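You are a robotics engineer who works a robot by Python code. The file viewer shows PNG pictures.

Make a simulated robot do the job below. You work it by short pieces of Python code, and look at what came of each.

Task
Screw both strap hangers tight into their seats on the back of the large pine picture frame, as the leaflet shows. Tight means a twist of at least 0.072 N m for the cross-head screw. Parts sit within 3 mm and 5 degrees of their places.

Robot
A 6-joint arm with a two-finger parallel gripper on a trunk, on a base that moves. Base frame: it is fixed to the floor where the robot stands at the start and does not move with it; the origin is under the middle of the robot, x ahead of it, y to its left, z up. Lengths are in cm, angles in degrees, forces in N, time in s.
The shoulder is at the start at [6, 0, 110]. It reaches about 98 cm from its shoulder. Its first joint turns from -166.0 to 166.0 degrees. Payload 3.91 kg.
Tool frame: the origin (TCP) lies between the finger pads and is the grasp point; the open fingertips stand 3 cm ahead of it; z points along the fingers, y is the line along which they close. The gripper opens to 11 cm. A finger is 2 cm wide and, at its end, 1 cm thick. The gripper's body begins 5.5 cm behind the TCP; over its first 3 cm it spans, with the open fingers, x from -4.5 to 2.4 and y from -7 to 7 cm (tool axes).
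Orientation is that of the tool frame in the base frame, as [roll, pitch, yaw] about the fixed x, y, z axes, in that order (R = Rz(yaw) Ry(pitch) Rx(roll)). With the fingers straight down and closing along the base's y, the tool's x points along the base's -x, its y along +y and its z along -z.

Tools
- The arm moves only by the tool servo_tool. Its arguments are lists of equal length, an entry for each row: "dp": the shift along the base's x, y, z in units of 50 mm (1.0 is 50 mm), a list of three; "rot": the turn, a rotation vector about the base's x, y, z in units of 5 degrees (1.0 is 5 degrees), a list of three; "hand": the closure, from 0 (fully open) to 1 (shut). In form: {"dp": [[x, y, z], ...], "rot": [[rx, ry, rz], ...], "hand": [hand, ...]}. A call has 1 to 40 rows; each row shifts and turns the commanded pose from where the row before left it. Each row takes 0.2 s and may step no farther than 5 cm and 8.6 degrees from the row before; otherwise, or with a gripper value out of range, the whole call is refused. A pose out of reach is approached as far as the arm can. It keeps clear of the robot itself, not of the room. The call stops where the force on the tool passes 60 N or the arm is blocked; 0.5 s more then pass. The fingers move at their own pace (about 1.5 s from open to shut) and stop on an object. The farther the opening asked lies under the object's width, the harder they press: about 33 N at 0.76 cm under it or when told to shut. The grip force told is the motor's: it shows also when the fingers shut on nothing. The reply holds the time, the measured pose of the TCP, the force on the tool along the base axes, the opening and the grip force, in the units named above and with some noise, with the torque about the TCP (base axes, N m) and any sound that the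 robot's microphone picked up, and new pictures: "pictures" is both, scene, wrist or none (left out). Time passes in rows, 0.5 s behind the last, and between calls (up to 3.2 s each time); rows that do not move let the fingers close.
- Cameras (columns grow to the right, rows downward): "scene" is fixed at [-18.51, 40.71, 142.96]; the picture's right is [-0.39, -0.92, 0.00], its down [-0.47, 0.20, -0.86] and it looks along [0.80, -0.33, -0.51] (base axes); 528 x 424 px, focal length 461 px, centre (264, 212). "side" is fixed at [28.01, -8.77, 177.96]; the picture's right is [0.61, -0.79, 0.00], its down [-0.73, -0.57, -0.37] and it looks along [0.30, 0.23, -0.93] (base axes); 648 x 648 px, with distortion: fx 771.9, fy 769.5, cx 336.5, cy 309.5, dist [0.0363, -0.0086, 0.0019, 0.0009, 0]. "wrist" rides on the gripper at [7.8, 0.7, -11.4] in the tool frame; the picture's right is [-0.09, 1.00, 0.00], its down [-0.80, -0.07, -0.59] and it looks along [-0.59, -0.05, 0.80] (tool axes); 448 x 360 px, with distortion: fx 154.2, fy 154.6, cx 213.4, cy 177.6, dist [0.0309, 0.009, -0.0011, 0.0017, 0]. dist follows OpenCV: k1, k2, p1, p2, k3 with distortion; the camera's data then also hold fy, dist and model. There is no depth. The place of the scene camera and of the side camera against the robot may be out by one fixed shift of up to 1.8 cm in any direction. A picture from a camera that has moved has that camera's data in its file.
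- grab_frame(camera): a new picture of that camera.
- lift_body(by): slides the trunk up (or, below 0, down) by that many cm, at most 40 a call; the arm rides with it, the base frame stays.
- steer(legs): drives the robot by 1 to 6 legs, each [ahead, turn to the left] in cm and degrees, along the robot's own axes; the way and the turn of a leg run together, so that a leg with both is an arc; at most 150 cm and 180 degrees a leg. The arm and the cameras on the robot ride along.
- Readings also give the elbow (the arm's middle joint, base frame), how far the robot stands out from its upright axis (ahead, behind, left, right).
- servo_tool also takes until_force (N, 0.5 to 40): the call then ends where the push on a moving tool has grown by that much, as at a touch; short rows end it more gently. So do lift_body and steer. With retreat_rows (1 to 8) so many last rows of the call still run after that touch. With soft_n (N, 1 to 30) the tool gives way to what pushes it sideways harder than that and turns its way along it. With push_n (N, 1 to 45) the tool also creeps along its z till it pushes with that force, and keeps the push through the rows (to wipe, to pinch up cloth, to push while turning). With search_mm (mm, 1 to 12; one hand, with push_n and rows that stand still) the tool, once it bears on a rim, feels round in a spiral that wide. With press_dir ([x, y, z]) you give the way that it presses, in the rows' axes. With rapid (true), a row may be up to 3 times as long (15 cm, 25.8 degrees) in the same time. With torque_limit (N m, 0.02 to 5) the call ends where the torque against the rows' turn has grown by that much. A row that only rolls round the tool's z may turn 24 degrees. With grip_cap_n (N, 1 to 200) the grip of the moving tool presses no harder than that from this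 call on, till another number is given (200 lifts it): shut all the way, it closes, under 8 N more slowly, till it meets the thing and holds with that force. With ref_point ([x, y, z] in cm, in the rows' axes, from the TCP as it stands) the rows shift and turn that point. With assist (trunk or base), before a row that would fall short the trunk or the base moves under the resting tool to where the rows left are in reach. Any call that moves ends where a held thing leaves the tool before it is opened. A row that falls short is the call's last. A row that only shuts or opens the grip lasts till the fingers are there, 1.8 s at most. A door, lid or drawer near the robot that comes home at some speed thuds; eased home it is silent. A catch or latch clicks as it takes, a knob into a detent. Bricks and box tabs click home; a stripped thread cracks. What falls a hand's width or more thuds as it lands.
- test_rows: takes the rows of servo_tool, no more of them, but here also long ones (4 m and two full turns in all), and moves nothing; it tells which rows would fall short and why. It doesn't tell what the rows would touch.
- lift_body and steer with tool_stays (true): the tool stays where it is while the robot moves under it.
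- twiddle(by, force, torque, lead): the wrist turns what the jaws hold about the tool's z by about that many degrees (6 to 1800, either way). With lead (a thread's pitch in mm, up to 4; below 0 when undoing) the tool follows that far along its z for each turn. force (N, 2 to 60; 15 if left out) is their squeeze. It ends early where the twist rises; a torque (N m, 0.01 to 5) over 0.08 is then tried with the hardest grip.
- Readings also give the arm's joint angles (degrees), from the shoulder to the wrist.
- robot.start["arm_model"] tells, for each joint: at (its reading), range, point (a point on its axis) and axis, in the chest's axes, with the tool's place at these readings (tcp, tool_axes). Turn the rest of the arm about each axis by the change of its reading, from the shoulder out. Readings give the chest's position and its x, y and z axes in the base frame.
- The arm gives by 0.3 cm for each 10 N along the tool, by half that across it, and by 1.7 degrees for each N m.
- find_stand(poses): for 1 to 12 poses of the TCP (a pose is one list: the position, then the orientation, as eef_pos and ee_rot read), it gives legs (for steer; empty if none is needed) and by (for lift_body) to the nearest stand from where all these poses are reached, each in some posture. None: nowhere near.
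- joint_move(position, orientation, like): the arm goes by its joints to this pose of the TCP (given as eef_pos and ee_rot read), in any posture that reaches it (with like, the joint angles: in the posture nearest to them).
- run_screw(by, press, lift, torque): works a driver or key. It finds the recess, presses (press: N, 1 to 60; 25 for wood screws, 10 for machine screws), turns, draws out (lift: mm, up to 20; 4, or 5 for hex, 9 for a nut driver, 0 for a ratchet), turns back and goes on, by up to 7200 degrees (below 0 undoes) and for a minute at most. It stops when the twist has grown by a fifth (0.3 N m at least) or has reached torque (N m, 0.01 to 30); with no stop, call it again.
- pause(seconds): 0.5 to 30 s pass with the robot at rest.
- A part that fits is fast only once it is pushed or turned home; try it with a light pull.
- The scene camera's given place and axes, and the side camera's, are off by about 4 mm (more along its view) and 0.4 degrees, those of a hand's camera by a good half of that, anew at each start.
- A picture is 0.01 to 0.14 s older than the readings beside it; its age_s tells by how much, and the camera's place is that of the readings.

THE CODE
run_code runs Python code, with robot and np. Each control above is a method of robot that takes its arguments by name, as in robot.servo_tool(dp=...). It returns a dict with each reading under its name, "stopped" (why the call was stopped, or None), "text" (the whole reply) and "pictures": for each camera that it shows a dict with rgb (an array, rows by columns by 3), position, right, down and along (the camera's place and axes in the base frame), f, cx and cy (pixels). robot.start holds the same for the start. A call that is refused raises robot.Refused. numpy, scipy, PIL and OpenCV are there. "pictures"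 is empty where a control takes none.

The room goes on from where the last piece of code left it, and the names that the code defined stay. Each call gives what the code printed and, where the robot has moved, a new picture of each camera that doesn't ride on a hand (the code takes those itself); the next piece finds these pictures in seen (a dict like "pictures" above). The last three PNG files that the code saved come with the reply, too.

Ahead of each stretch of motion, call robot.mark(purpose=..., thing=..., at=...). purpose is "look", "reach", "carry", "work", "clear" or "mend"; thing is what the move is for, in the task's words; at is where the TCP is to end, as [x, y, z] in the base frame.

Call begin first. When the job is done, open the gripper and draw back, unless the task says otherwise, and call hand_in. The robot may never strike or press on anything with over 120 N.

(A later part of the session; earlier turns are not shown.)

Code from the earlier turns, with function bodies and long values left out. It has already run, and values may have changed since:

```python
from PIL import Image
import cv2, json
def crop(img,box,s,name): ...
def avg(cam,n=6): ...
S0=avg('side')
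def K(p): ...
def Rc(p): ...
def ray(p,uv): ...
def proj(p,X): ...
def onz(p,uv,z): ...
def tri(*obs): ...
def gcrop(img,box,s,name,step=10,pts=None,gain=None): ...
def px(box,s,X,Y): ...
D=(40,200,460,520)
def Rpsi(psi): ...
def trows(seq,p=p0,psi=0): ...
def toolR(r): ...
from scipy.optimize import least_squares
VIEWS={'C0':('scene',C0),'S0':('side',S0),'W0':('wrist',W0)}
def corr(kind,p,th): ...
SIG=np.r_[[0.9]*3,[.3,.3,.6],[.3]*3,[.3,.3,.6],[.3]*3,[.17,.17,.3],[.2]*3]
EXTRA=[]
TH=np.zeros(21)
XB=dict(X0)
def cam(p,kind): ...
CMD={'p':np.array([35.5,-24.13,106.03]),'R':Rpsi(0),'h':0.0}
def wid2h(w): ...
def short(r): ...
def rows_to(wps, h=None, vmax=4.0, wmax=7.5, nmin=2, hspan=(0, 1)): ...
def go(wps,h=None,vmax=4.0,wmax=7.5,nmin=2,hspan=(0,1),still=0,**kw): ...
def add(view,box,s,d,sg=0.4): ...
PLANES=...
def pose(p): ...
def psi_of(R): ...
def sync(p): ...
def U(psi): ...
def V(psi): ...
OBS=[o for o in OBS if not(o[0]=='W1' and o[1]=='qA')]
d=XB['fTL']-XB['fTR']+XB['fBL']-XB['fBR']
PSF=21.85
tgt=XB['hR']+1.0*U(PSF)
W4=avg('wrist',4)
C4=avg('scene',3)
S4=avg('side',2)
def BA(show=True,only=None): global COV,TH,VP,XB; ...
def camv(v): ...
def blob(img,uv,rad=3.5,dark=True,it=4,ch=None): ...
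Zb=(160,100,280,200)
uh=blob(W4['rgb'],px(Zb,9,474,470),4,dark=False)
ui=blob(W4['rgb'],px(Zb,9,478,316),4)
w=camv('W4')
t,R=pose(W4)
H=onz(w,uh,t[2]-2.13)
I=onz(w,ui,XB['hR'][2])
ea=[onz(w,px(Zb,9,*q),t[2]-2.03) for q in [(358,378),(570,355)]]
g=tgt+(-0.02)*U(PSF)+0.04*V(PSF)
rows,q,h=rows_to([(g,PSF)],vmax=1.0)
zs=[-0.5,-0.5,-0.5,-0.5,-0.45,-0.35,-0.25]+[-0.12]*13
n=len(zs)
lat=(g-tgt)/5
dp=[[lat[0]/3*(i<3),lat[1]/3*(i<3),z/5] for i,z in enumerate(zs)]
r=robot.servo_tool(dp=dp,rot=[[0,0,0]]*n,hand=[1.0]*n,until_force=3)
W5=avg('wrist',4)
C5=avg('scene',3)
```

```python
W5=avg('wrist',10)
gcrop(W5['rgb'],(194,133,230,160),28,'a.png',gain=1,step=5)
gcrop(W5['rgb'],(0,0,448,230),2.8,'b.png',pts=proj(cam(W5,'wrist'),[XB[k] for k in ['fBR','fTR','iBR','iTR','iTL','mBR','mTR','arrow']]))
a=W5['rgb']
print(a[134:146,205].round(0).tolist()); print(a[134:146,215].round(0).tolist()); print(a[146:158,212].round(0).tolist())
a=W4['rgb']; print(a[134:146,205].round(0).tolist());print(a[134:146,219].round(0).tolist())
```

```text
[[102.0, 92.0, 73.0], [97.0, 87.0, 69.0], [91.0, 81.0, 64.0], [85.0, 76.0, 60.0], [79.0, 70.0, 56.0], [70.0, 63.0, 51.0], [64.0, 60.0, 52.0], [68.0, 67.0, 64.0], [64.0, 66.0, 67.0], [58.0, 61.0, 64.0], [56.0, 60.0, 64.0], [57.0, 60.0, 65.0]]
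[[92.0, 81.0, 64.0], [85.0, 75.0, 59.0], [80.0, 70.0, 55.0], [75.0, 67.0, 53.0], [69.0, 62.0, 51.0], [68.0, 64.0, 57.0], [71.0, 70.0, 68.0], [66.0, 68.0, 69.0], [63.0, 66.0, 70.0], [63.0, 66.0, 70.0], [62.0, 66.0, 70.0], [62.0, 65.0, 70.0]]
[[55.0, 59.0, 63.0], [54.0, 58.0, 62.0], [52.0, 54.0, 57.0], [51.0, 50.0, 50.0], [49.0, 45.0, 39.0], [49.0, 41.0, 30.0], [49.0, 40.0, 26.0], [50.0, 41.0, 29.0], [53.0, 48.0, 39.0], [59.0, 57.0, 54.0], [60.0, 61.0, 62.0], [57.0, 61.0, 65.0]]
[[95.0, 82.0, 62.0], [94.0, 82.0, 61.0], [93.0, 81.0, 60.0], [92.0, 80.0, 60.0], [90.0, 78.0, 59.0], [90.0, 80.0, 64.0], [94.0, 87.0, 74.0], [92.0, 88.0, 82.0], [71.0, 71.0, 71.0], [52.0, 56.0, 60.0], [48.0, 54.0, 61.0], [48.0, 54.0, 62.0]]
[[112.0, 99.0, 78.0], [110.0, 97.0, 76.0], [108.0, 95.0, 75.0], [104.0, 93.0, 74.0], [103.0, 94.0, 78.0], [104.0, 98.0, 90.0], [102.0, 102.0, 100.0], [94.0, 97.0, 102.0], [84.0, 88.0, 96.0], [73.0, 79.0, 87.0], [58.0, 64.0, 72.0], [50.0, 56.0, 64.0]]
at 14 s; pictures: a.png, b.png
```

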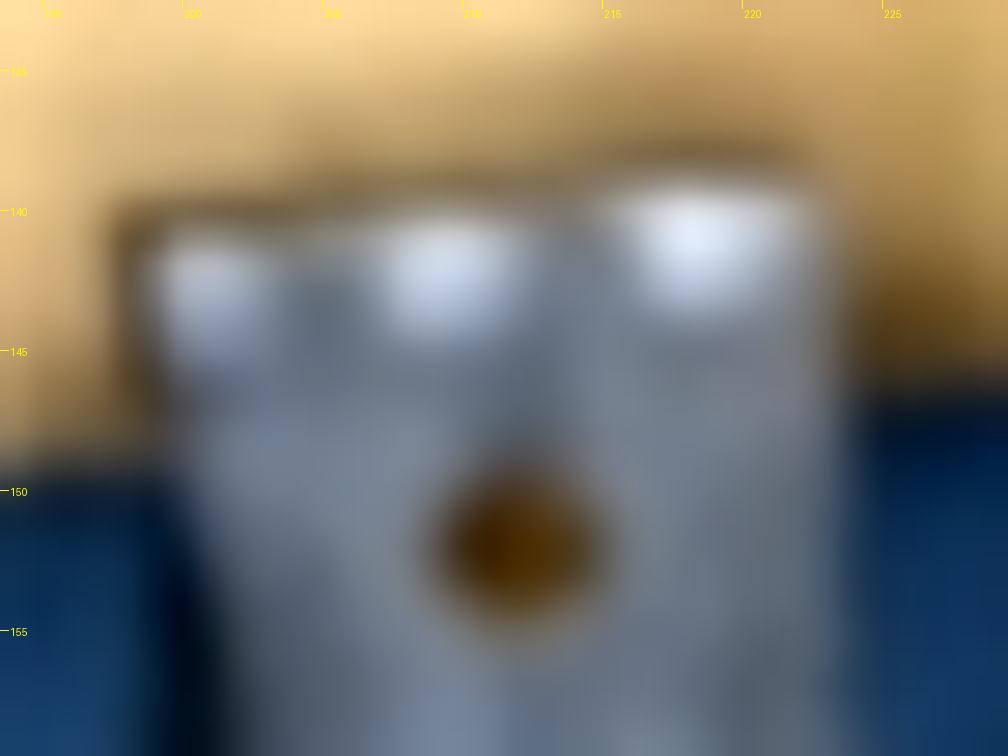

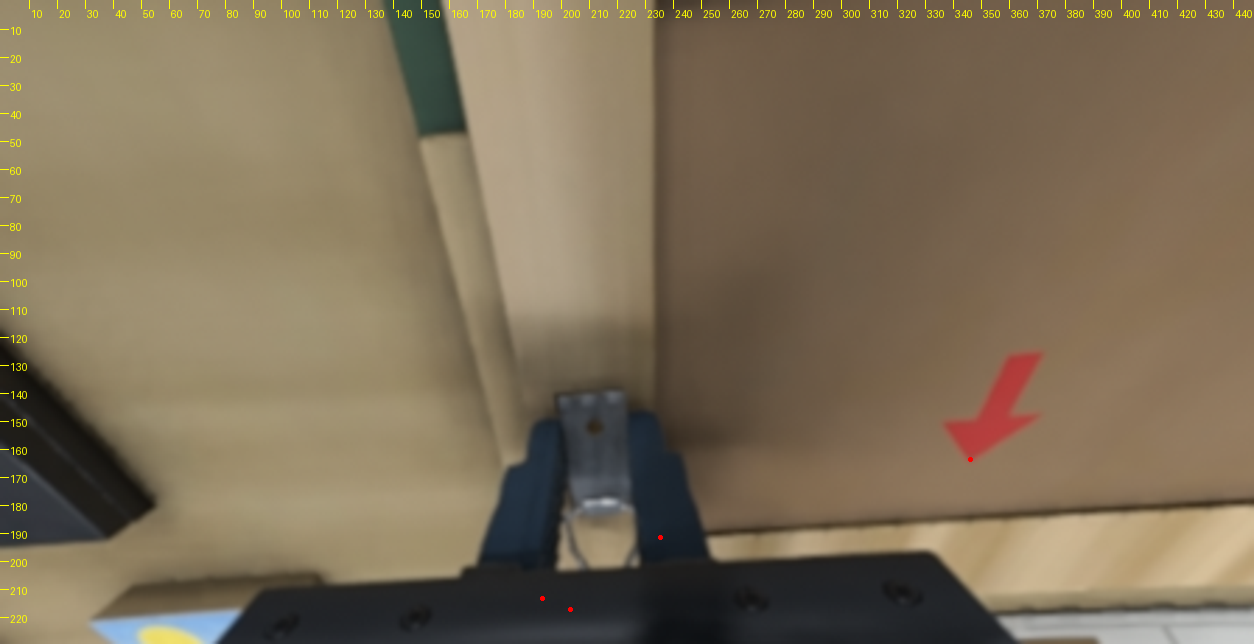

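```python
from scipy.ndimage import map_coordinates, gaussian_filter1d
def edge(p,a,b,n,half=0.5,ch=(1/3,1/3,1/3),sign=0,m=12):
    # offset (cm, along n) of the image edge from the 3D segment a-b, at both ends and middle
    img=np.asarray(p['rgb'],float)@np.array(ch); a=np.array(a,float);b=np.array(b,float)
    s=np.linspace(-half,half,101); out=[]
    for lo,hi in ((0,.5),(.5,1),(0,1)):
        prof=0
        for f in np.linspace(lo,hi,m):
            uv=proj(p,a+(b-a)*f+s[:,None]*n); prof=prof+map_coordinates(img,[uv[:,1],uv[:,0]],order=3,mode='nearest')
        gr=np.gradient(gaussian_filter1d(prof/m,3)); gr=np.abs(gr) if sign==0 else gr*sign
        gr[:4]=0;gr[-4:]=0
        i=gr.argmax(); k=gr>0.6*gr[i]; 
        l=i
        while l>0 and k[l-1]: l-=1
        h=i
        while h<100 and k[h+1]: h+=1
        ww=gr[l:h+1]-0.6*gr[i]; out.append((s[l:h+1]*ww).sum()/ww.sum())
    return np.round(out,3)
u=U(PSF);v=V(PSF); zf=XB['fTL'][2]
o=XB['hR'].copy(); o[2]=zf
for nm,w in (('W4',camv('W4')),('W5',cam(W5,'wrist'))):
    print(nm,'inner',edge(w,o-6*u+2.2*v,o-1.5*u+2.2*v,v,sign=-1),'outer',edge(w,o-6*u-2.2*v,o-1.5*u-2.2*v,v,sign=1),
      'far',edge(w,o+5.7*u+6*v,o+5.7*u+12*v,u,sign=1))
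    t=pose(VIEWS['W4'][1] if nm=='W4' else W5)[0]
    H=onz(w,uh,t[2]-2.13); print('  hole',(H-o)@u,(H-o)@v)
w=camv('W4'); print('seat W4',edge(w,o-1.1*u-1.17*v,o+0.2*u-1.17*v,v,0.35,sign=-1),edge(w,o-1.1*u+1.17*v,o+0.2*u+1.17*v,v,0.35,sign=1),edge(w,o-1.26*u-1*v,o-1.26*u+1*v,u,0.35,sign=-1))
Hh=onz(w,uh,pose(W4)[0][2]-2.13); ch=(1,0,-1)
print('plate W4 end',edge(w,Hh-1.2*u-0.9*v+[0,0,-.1],Hh-1.2*u+0.9*v+[0,0,-.1],u,0.4,ch,-1),'sides',edge(w,Hh-1.1*u-1.1*v,Hh-0.5*u-1.1*v,v,0.4,ch,-1),edge(w,Hh-1.1*u+1.1*v,Hh-0.5*u+1.1*v,v,0.4,ch,1))
```

```text
W4 inner [-0.01   0.001 -0.005] outer [-0.014 -0.011 -0.011] far [-0.003 -0.009 -0.007]
  hole 0.028181311420150856 -0.04436395791636143
W5 inner [-0.187 -0.161 -0.179] outer [-0.231 -0.237 -0.23 ] far [0.082 0.088 0.085]
  hole -0.046214829004417646 -0.04123425643714597
seat W4 [-0.031 -0.03  -0.031] [0.024 0.063 0.039] [0.008 0.002 0.007]
plate W4 end [0.075 0.047 0.061] sides [-0.052 -0.033 -0.042] [-0.028 -0.025 -0.027]
at 14 s; pictures: none, as the robot has not moved
```

```python
def step(d,h=None,n=2,rot=0,**kw):
    d=np.array(d,float); h=CMD['h'] if h is None else h
    r=robot.servo_tool(dp=[(d/5/n).tolist()]*n,rot=[[0,0,rot/5/n]]*n,hand=[h]*n,**kw); CMD['p']=CMD['p']+d; CMD['h']=h; CMD['psi']+=rot; short(r); return r
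CMD['p']=np.array([g[0],g[1],85.88])
r=step(-0.12*v+0.07*u+np.array([0,0,0.04]))
W6=avg('wrist',8)
def seatcheck(W,o,side=1):
    w=cam(W,'wrist'); t=pose(W)[0]
    ei=edge(w,o-6*u+2.2*v*side,o-1.5*u+2.2*v*side,v,sign=-side); eo=edge(w,o-6*u-2.2*v*side,o-1.5*u-2.2*v*side,v,sign=side); ef=edge(w,o+5.7*u+6*v*side,o+5.7*u+12*v*side,u,sign=1)
    H=onz(w,uh,t[2]-2.13); print(t.round(2),'inner',ei,'outer',eo,'far',ef,'hole',round((H-o)@u,3),round((H-o)@v,3))
seatcheck(W6,o)
gcrop(W6['rgb'],(194,133,230,160),28,'a.png',gain=1,step=5)
```

```text
{'stopped': None, 'clock': 15.0, 'eef_pos': [54.93, 3.87, 85.85], 'ee_rot': [179.8, 0.1, -158.1], 'ft_force': [0.3, -0.3, -0.1], 'ft_torque': [0.01, -0.02, 0.02], 'grip_width': 2.11, 'grip_force': 15.6, 'joint angles': [-4.5, 40.9, 0.0, 112.4, 0.4, 26.6, -17.9]}
[54.84  3.91 85.93] inner [-0.102 -0.104 -0.103] outer [-0.157 -0.156 -0.159] far [-0.041 -0.047 -0.047] hole -0.094 -0.079
at 15 s; pictures: scene, side, a.png
```

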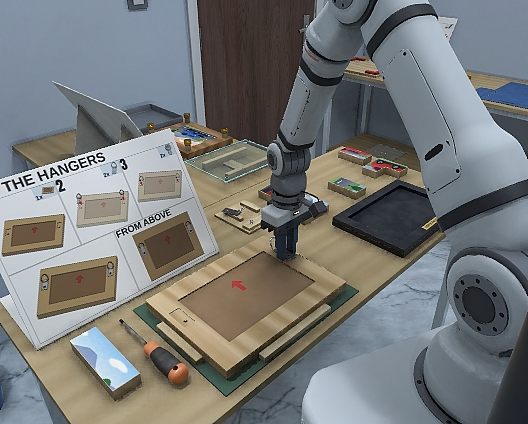

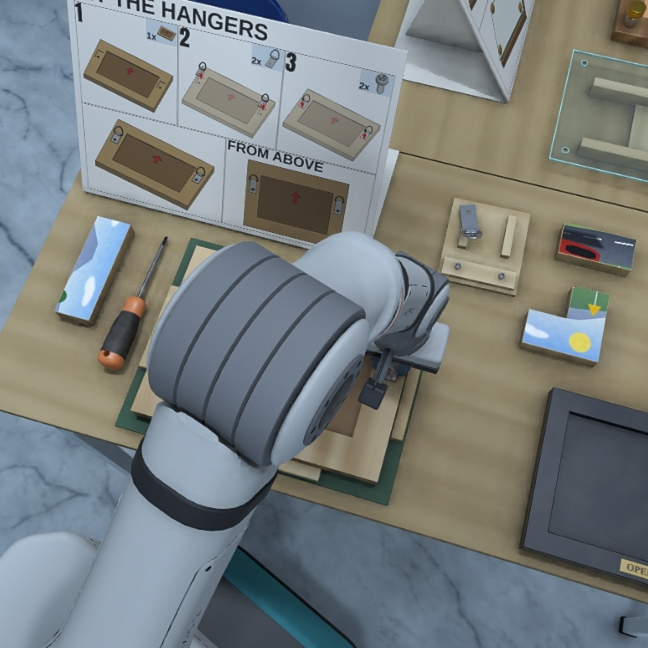

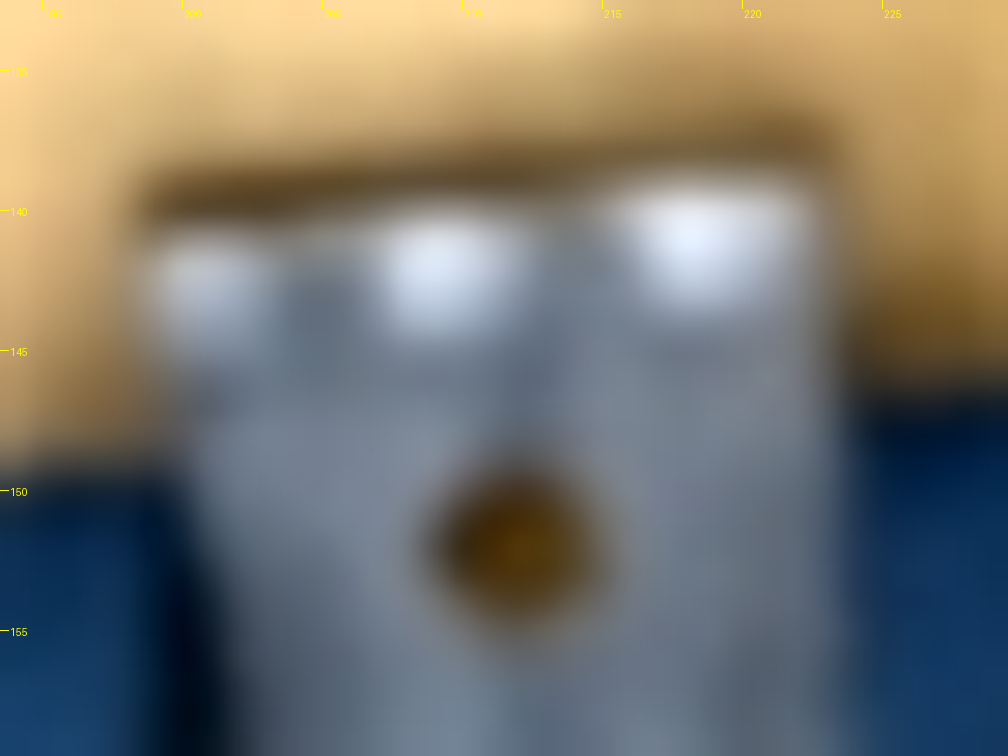

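```python
robot.mark(purpose='clear',thing='strap hanger',at=CMD['p'].round(2).tolist())
r=step([0,0,0],h=wid2h(2.9),n=2); print(r['text'][-200:])
W7=avg('wrist',8); C7=avg('scene',3)
gcrop(W7['rgb'],(170,115,260,200),11,'a.png',gain=1)
gcrop(C7['rgb'],(250,210,320,275),13,'c.png')
```

```text
{'stopped': None, 'clock': 15.8, 'eef_pos': [54.95, 3.88, 85.83], 'ee_rot': [179.8, 0.0, -158.1], 'ft_force': [0.5, -0.2, 0.9], 'ft_torque': [-0.02, -0.01, 0.01], 'grip_width': 2.89, 'grip_force': 0.1, 'joint angles': [-4.5, 41.0, 0.0, 112.4, 0.4, 26.6, -17.8]}
2.5, 8.5]
robot x, y, heading: [-0.04, 0.24, 0.2]
stands out: [59.8, 26.0, 26.3, 26.3]
chest position: [0.03, 0.05, 110.1]
chest axes: [[1.0, 0.0001, -0.0002], [-0.0001, 1.0, 0.0], [0.0002, 0.0, 1.0]]
at 16 s; pictures: scene, side, a.png, c.png
```

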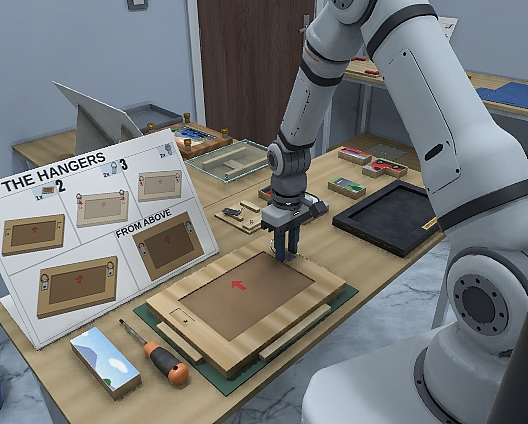

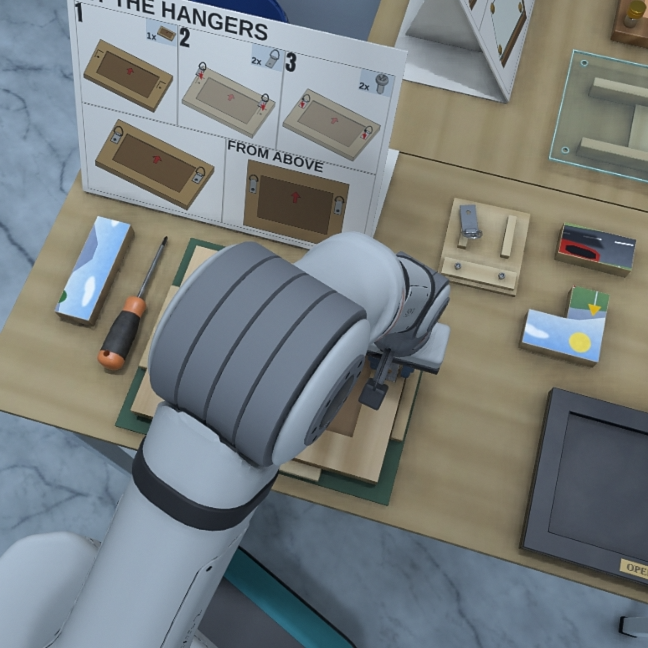

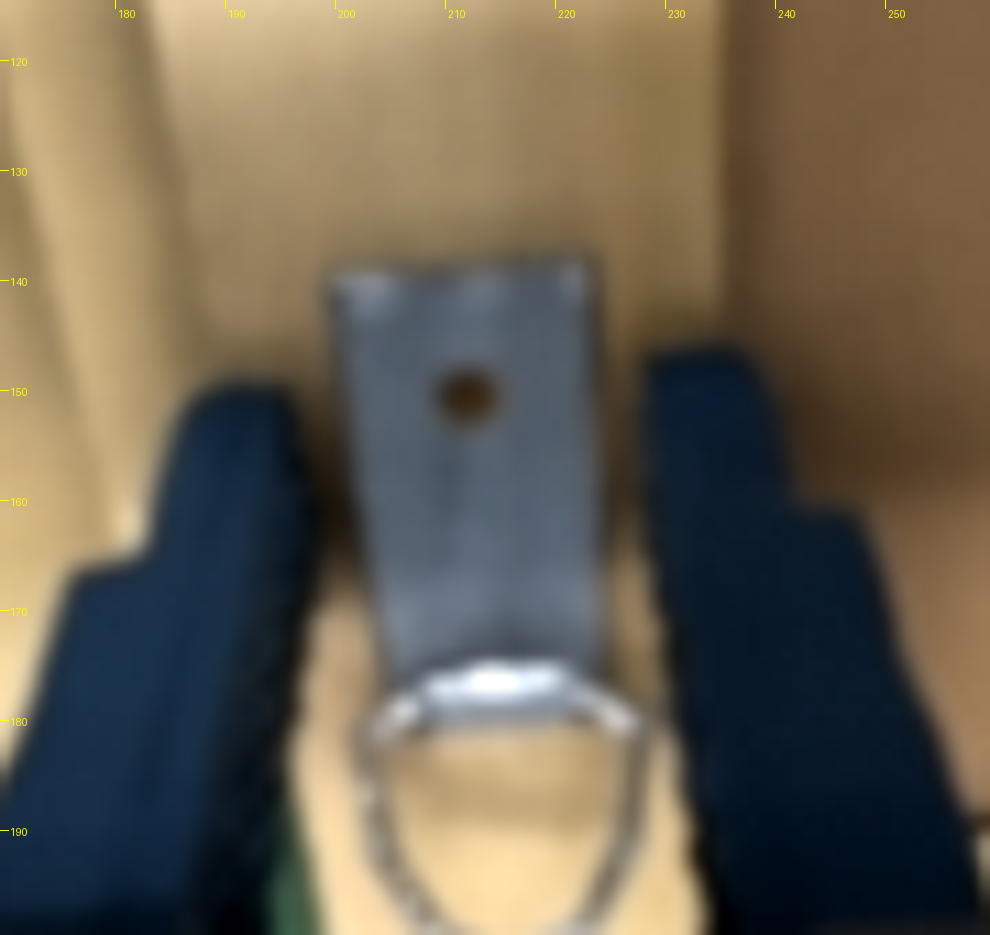

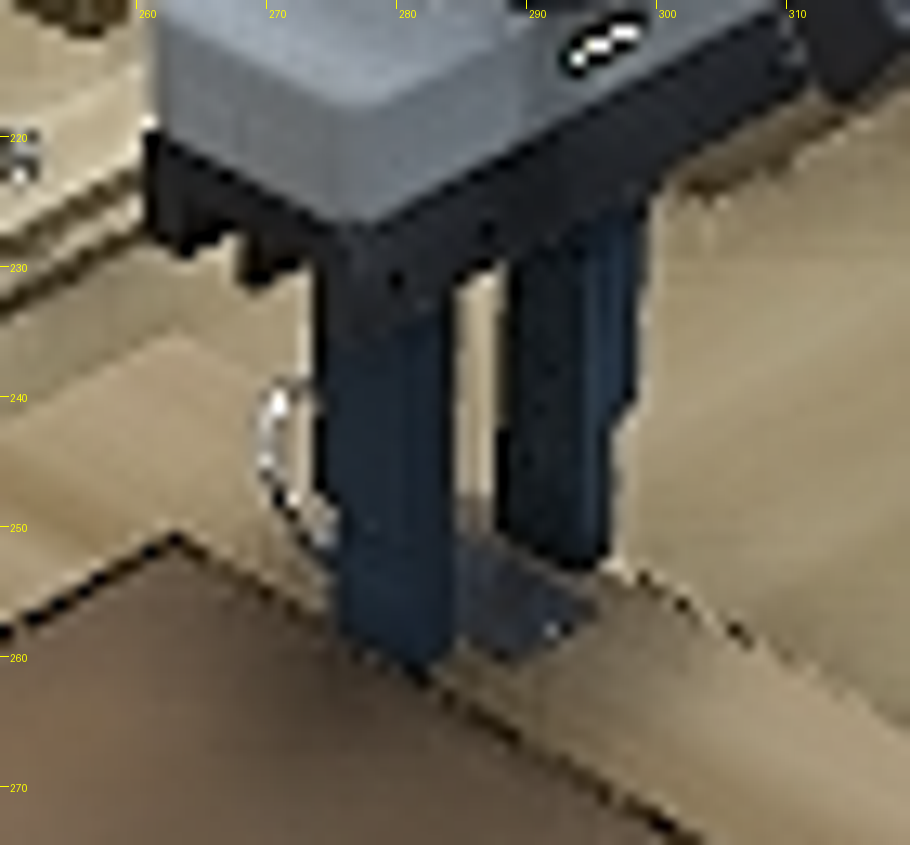

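```python
zp=XB['h1'][2]; h1=XB['h1']
for ps in (-140.5,):
    a=U(ps); b=V(ps)
    for nm,w in (('S0',cam(S0,'side')),('W1',camv('W1')),('W2',camv('W2'))):
        ch=(-1,0,1)
        print(nm,edge(w,h1-1.0*a+1.1*b,h1+2.2*a+1.1*b,b,0.4,ch,-1),edge(w,h1-1.0*a-1.1*b,h1+2.2*a-1.1*b,b,0.4,ch,1))
def ortho(p,c,z,psi,half=5,res=0.02,name=None,gain=True):
    n=int(2*half/res); s=(np.arange(n)-n/2+.5)*res
    G=np.array([c[0],c[1],z])+(-s[:,None,None])*U(psi)+(-s[None,:,None])*V(psi)
    uv=proj(p,G.reshape(-1,3)).reshape(n,n,2).astype(np.float32)
    im=cv2.remap(np.asarray(p['rgb'],np.float32),uv[...,0],uv[...,1],cv2.INTER_CUBIC)
    if gain: lo,hi=np.percentile(im,[0.3,99.8]); im=(im-lo)/(hi-lo)*255
    im=np.clip(im,0,255).astype(np.uint8).copy()
    for k in range(-int(half),int(half)+1):
        i=int(n/2+k/res); 
        for j in range(-int(half),int(half)+1):
            cv2.circle(im,(i,int(n/2+j/res)),1,(255,0,0),-1)
    return im
ims=[ortho(w,h1,zp-0.1,-140.5) for w in (cam(S4,'side'),camv('W2'))]
Image.fromarray(np.hstack(ims)).save('a.png')
```

```text
S0 [0.017 0.031 0.025] [-0.    -0.002 -0.001]
W1 [0.042 0.094 0.067] [0.032 0.014 0.022]
W2 [-0.059  0.035 -0.013] [0.045 0.046 0.046]
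at 16 s; pictures: a.png
```

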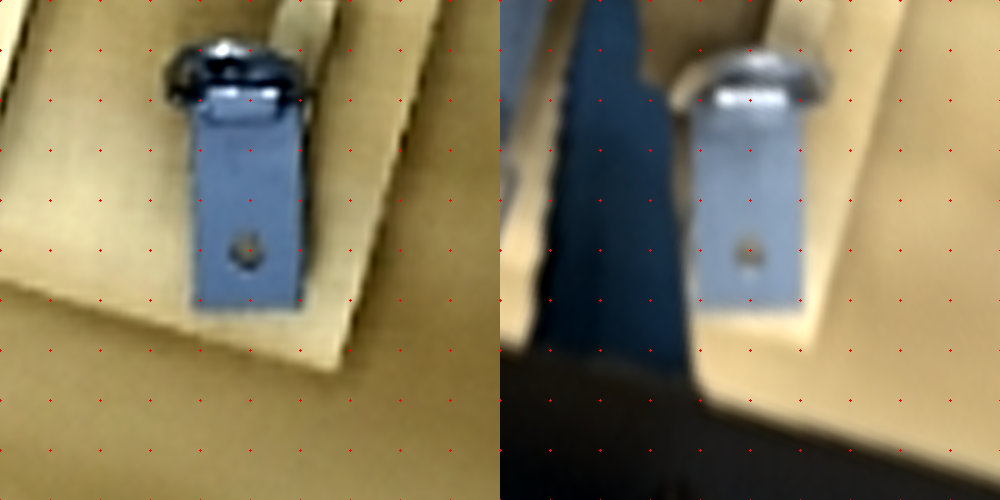

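```python
PS1=-140.3
g1=h1+0.8*U(PS1)+0.02*V(PS1); g1[2]=88.3
c=CMD['p'].copy()
wps=[(c+[0,0,3.4],PSF),(c+[2,-0.5,5.2],5),((65,2,91.5),-65),((74.5,4.5,91),-124),(g1,PS1)]
rows,q,h=rows_to(wps,h=wid2h(3.4),vmax=2.5,wmax=8.0,hspan=(0.2,0.5)); print(len(rows['dp']),robot.test_rows(**rows)['text'])
robot.mark(purpose='reach',thing='second strap hanger',at=[g1[0].round(2),g1[1].round(2),84.65])
r=go(wps,h=wid2h(3.4),vmax=2.5,wmax=8.0,hspan=(0.2,0.5))
W8=avg('wrist',6); C8=avg('scene',3); print(g1,pose(W8)[0],psi_of(pose(W8)[1]))
ks=['h1','H1a','H1b','s1','s2','trBL','trBR','trTL','trTR','stBL','stBR','stTL','stTR']
gcrop(W8['rgb'],(130,80,300,215),7,'a.png',gain=1,pts=proj(cam(W8,'wrist'),[XB[k] for k in ks]))
gcrop(W8['rgb'],(0,0,448,230),2.8,'b.png',pts=proj(cam(W8,'wrist'),[XB[k] for k in ['qA','qB','qC','qD','pA','pB','pE','lBR']]))
gcrop(C8['rgb'],(250,225,320,275),13,'c.png')
```

```text
25 every row is in reach
{'stopped': None, 'clock': 21.3, 'eef_pos': [79.29, 8.17, 88.21], 'ee_rot': [-179.8, 0.3, 39.7], 'ft_force': [-0.7, 0.4, 0.1], 'ft_torque': [-0.02, 0.03, 0.02], 'grip_width': 3.31, 'grip_force': 0.1, 'joint angles': [-6.4, 68.8, 0.0, 46.2, 0.0, 65.3, 146.7]}
[79.24381609  8.35135996 88.3       ] [79.16331431  8.15354875 88.27989883] -140.24763081393408
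at 21 s; pictures: scene, side, a.png, b.png, c.png
```

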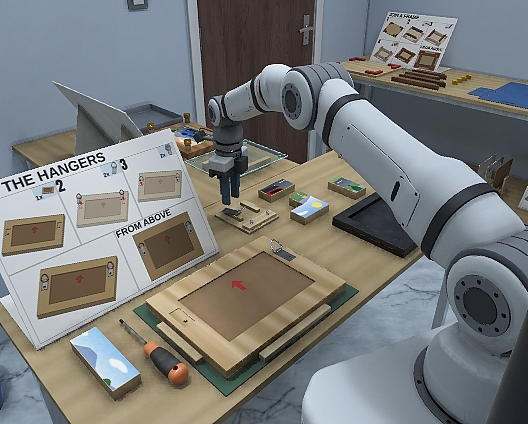

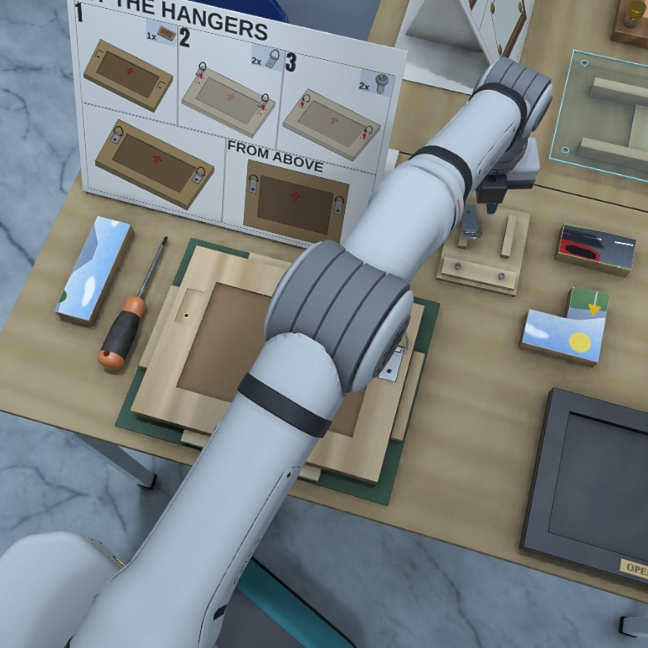

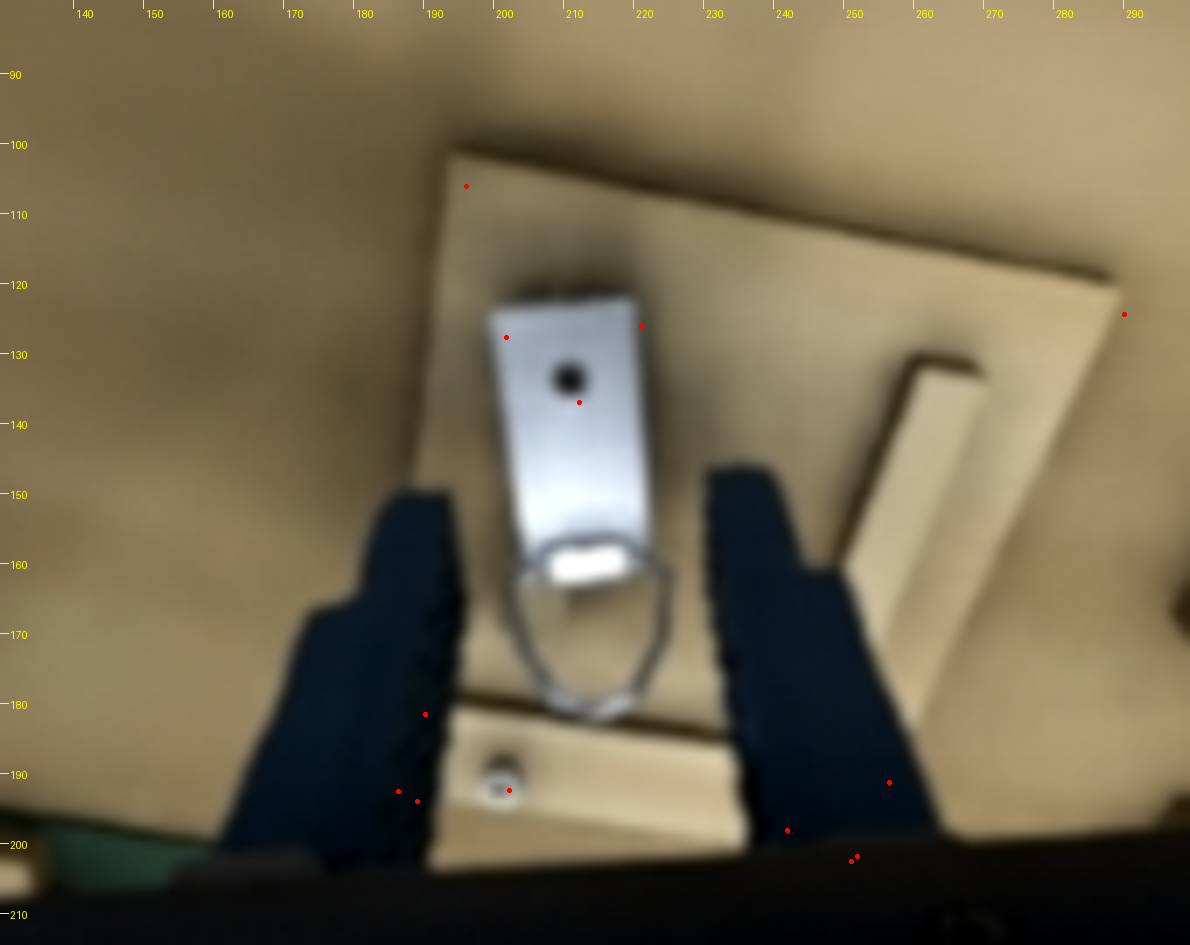

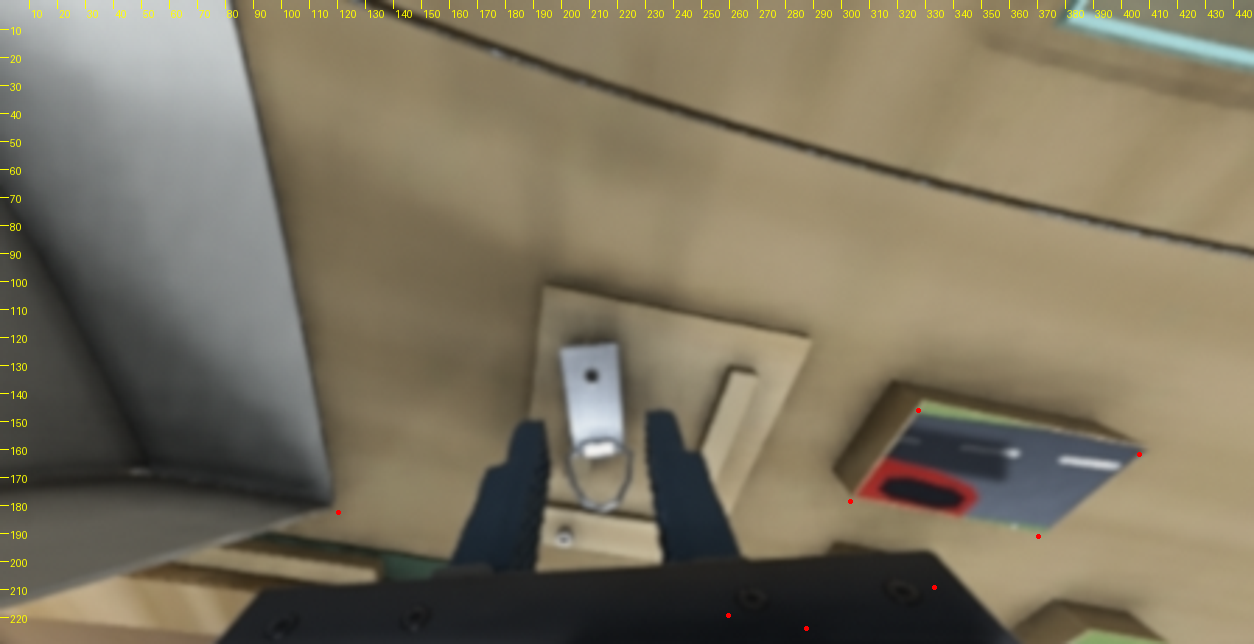

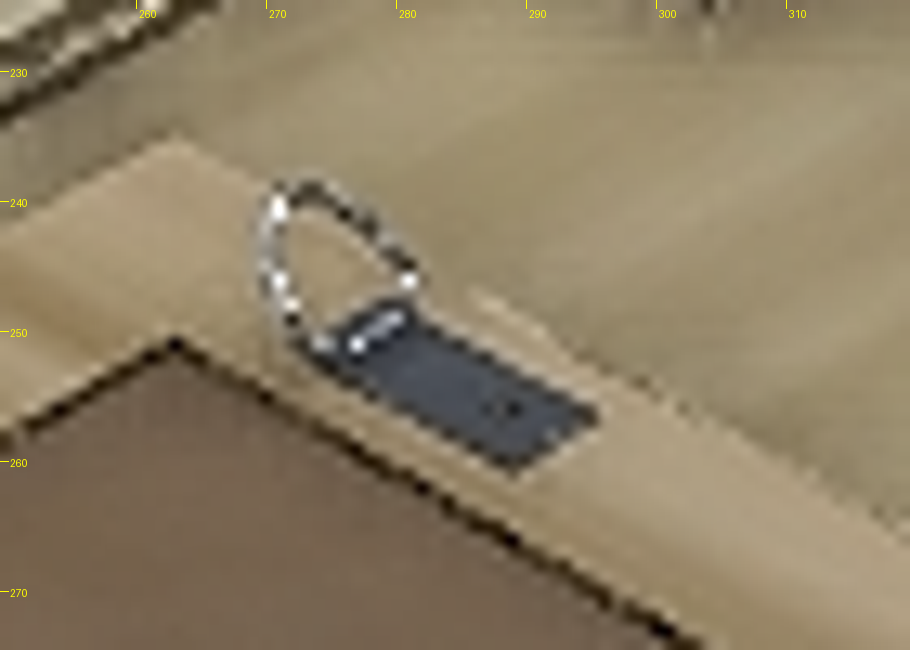

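```python
VIEWS['W8']=('wrist',W8); Ya=(130,80,300,215)
u8=blob(W8['rgb'],px(Ya,7,569,379),3.5); OBS.append(('W8','h1',tuple(u8),0.25))
add('W8',Ya,7,{'H1a':(488,312),'H1b':(636,297),'trTL':(450,153),'trTR':(1124,289)},0.45)
add('W8',Ya,7,{'s1':(500,789)},0.6)
add('W8',(0,0,448,230),2.8,{'qA':(921,400),'qB':(856,495),'qC':(1046,530),'qD':(1147,447)},0.7)
BA(only=['hR','hL','fTL','h1','h2','s1','s2','stBL','H1a','H1b','trBL'])
w=camv('W8'); t,R=pose(W8); zp=XB['h1'][2]
a=U(PS1); b=V(PS1); h1=XB['h1']
print(edge(w,h1-1.0*a+1.1*b,h1+2.2*a+1.1*b,b,0.4,(-1,0,1),-1),edge(w,h1-1.0*a-1.1*b,h1+2.2*a-1.1*b,b,0.4,(-1,0,1),1))
print('hole in tool now',R.T@(h1-t), 'true tcp est',t)
# hole of the first hanger in tool when held, with the new mount
w4=cam(W4,'wrist'); t4,R4=pose(W4); print(R4.T@(onz(w4,uh,t4[2]-2.13)-t4))
```

```text
cost 48.1 n 405
th [-1.02 -0.38  0.35  0.02 -0.03 -0.06  0.21  0.07 -0.2  -0.04  0.08 -0.16  0.2   0.12  0.19  0.02  0.07  0.2  -0.1   0.04  0.2 ]
sd [0.36 0.3  0.4  0.25 0.27 0.41 0.12 0.13 0.12 0.27 0.26 0.37 0.17 0.15 0.1  0.05 0.14 0.2  0.14 0.08 0.1 ]
W0 [ 0.02 -0.02 -0.02 -0.02 -0.02  0.  ]
W1 [ 0.04 -0.02  0.03 -0.   -0.01  0.  ]
W2 [-0.02  0.06 -0.03  0.01  0.01  0.02]
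W4 [-0.05  0.03 -0.03  0.01  0.02 -0.01]
W8 [ 0.   -0.03  0.07 -0.01  0.01 -0.01]
hR [54.21  3.73 83.12] [0.08 0.05 0.26]
hL [43.84 29.53 83.12] [0.11 0.11 0.26]
fTL [52.31 35.3  83.23] [0.1  0.11 0.25]
h1 [80.    9.04 82.55] [0.04 0.04 0.24]
h2 [78.9   1.61 82.55] [0.05 0.04 0.24]
s1 [72.18  5.41 82.73] [0.04 0.05 0.25]
s2 [74.64 -0.12 82.73] [0.05 0.04 0.25]
stBL [70.28  6.67 82.06] [0.04 0.05 0.25]
H1a [80.21 10.62 82.55] [0.05 0.05 0.24]
H1b [81.61  8.96 82.55] [0.05 0.05 0.24]
trBL [69.6   6.91 81.27] [0.05 0.05 0.25]
[('C0', 'neck', [1.8, 0.7]), ('S0', 'neck', [-0.4, -1.3]), ('W2', 'qC', [-0.5, 1.6]), ('W8', 's1', [0.2, -1.0]), ('W8', 'qB', [-1.2, -0.1])]
[0.051 0.074 0.062] [-0.065 -0.082 -0.073]
hole in tool now [ 1.24623251 -0.14103955  5.72421489] true tcp est [79.16331431  8.15354875 88.27989883]
[0.79869273 0.0045041  2.12961163]
at 21 s; pictures: none, as the robot has not moved
```

```python
def tpose(vn):
    p=VIEWS[vn][1]; t,R=pose(p); return t+Rc(p).T@VP[vn][:3],R
t,R=tpose('W8'); print(t)
CMD['p']=t.copy()
g=h1+0.75*U(PS1); g[2]=84.63
robot.mark(purpose='reach',thing='second strap hanger',at=g.round(2).tolist())
rows,q,h=rows_to([((g[0],g[1],86.3),PS1),(g,PS1)],vmax=1.0)
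rows['dp']+=[[0,0,0]]*2; rows['rot']+=[[0,0,0]]*2; rows['hand']+=[CMD['h'],1.0]
r=robot.servo_tool(**rows,grip_cap_n=18); short(r); CMD['p']=g; CMD['h']=1.0
W9=avg('wrist',6); C9=avg('scene',3); print(g,pose(W9)[0])
gcrop(W9['rgb'],(160,100,280,200),9,'a.png',gain=1)
gcrop(C9['rgb'],(205,175,275,235),15,'b.png')
```

```text
[79.15441132  8.14201342 88.20477775]
{'stopped': None, 'clock': 24.1, 'eef_pos': [79.66, 8.75, 84.68], 'ee_rot': [-179.9, 0.3, 39.8], 'ft_force': [-0.7, 0.1, 0.5], 'ft_torque': [-0.03, -0.02, 0.01], 'grip_width': 2.12, 'grip_force': 15.7, 'joint angles': [-6.8, 72.9, 0.0, 43.2, 0.0, 64.2, 147.0]}
[79.42283705  8.56131678 84.63      ] [79.59377446  8.69697669 84.74007193]
at 24 s; pictures: scene, side, a.png, b.png
```

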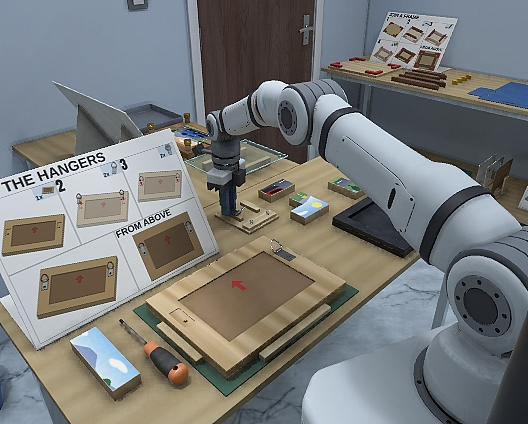

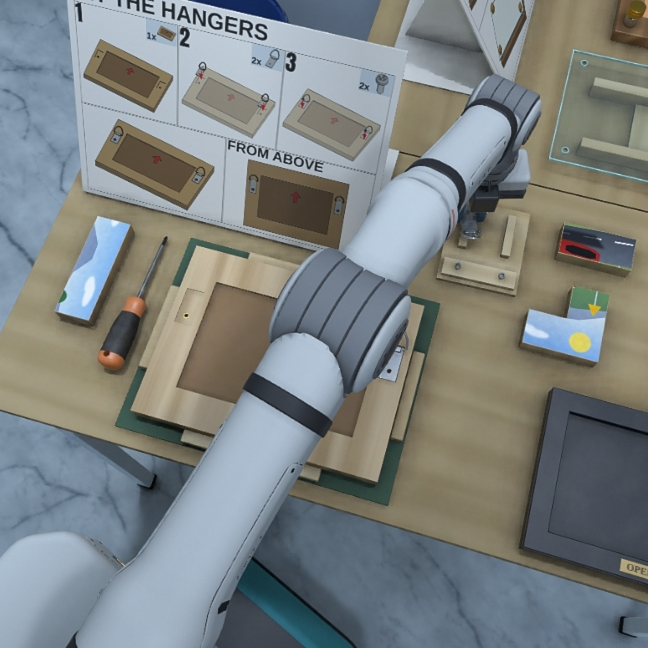

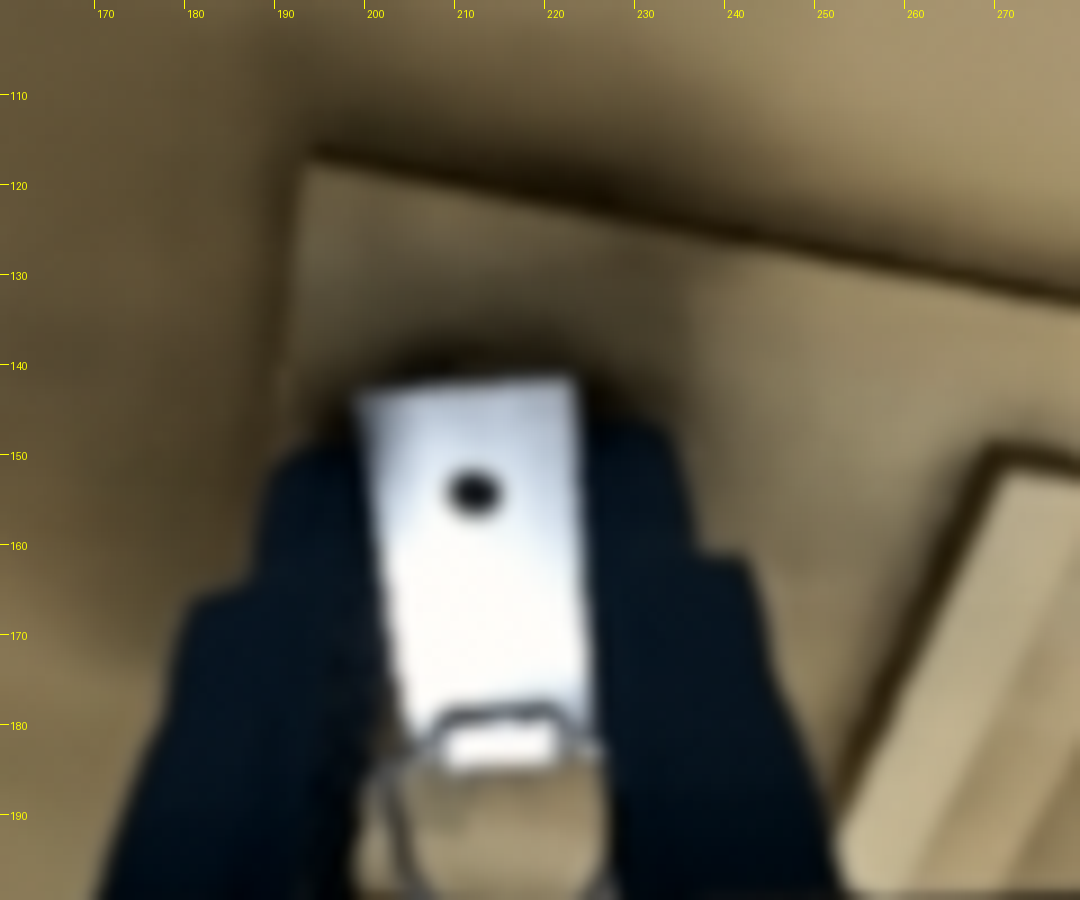

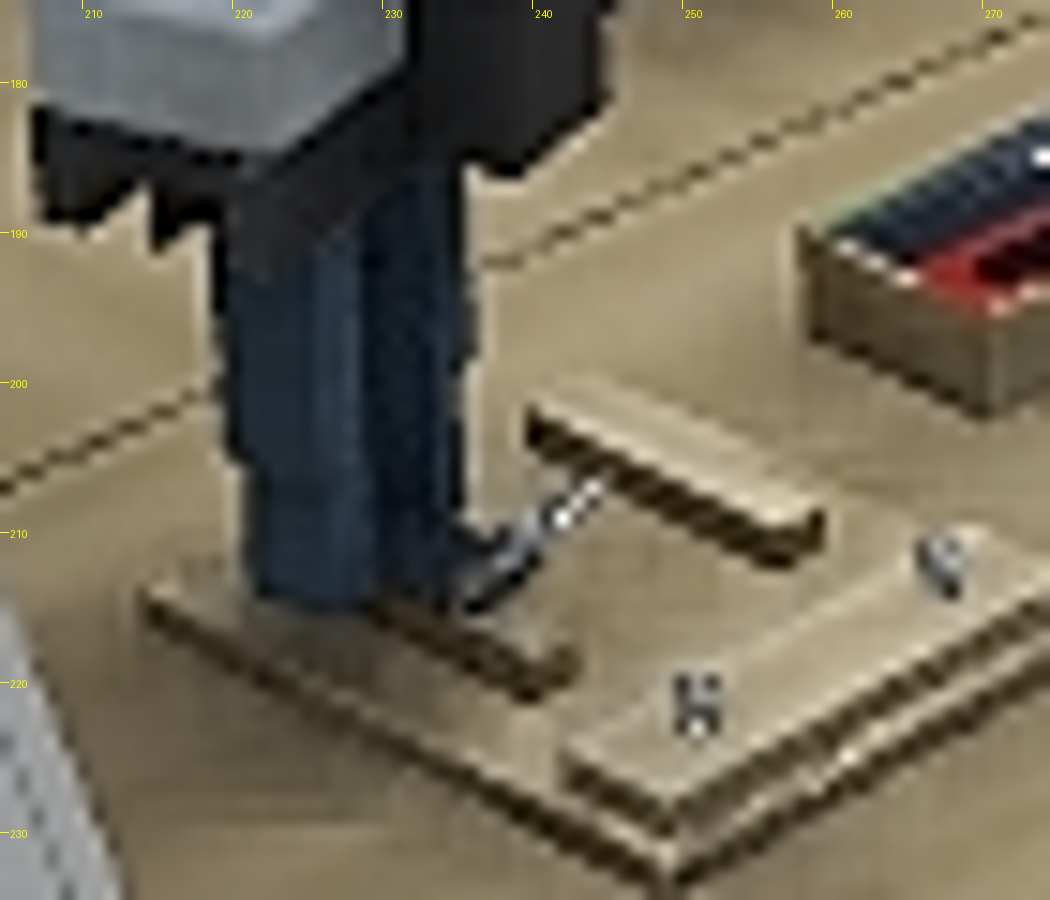

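```python
CMD['p']=np.array([79.53,8.72,84.72]); c=CMD['p'].copy()
tgt=XB['hL']+0.55*U(PSF); tgt[2]=89.6
wps=[(c+[-0.1,-0.1,2.8],PS1),((74.5,5,91),-122),((64,4.5,92),-72),((51,17,92),-12),(tgt,PSF)]
rows,q,h=rows_to(wps,vmax=3.2,wmax=8.0); print(len(rows['dp']),robot.test_rows(**rows)['text'])
robot.mark(purpose='carry',thing='second strap hanger',at=[tgt[0].round(2),tgt[1].round(2),85.85])
r=go(wps,vmax=3.2,wmax=8.0)
W10=avg('wrist',8); C10=avg('scene',3); S10=avg('side',4); print(tgt,pose(W10)[0],psi_of(pose(W10)[1]))
gcrop(W10['rgb'],(160,100,280,200),9,'a.png',gain=1,pts=proj(cam(W10,'wrist'),[XB['hL']]))
gcrop(W10['rgb'],(0,0,448,230),2.8,'b.png',pts=proj(cam(W10,'wrist'),[XB[k] for k in ['fBL','fTL','iBL','iTL','iTR','mBL','mTL','arrow','hang','tip']]))
Image.fromarray(np.hstack([ortho(cam(S,'side'),XB['hR']+1.2*u,83.25,PSF,half=4.5,res=0.015) for S in (S0,S10)])).save('c.png')
```

```text
24 every row is in reach
{'stopped': None, 'clock': 29.4, 'eef_pos': [44.38, 29.72, 89.35], 'ee_rot': [179.9, 0.0, -158.0], 'ft_force': [0.2, -0.7, -0.6], 'ft_torque': [0.0, -0.01, 0.01], 'grip_width': 2.12, 'grip_force': 16.0, 'joint angles': [-37.7, 36.3, 0.0, 113.6, 0.2, 30.0, 15.6]}
[44.34720515 29.73170833 89.6       ] [44.46939063 29.75138519 89.42050081] 21.92137734322277
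at 29 s; pictures: scene, side, a.png, b.png, c.png
```

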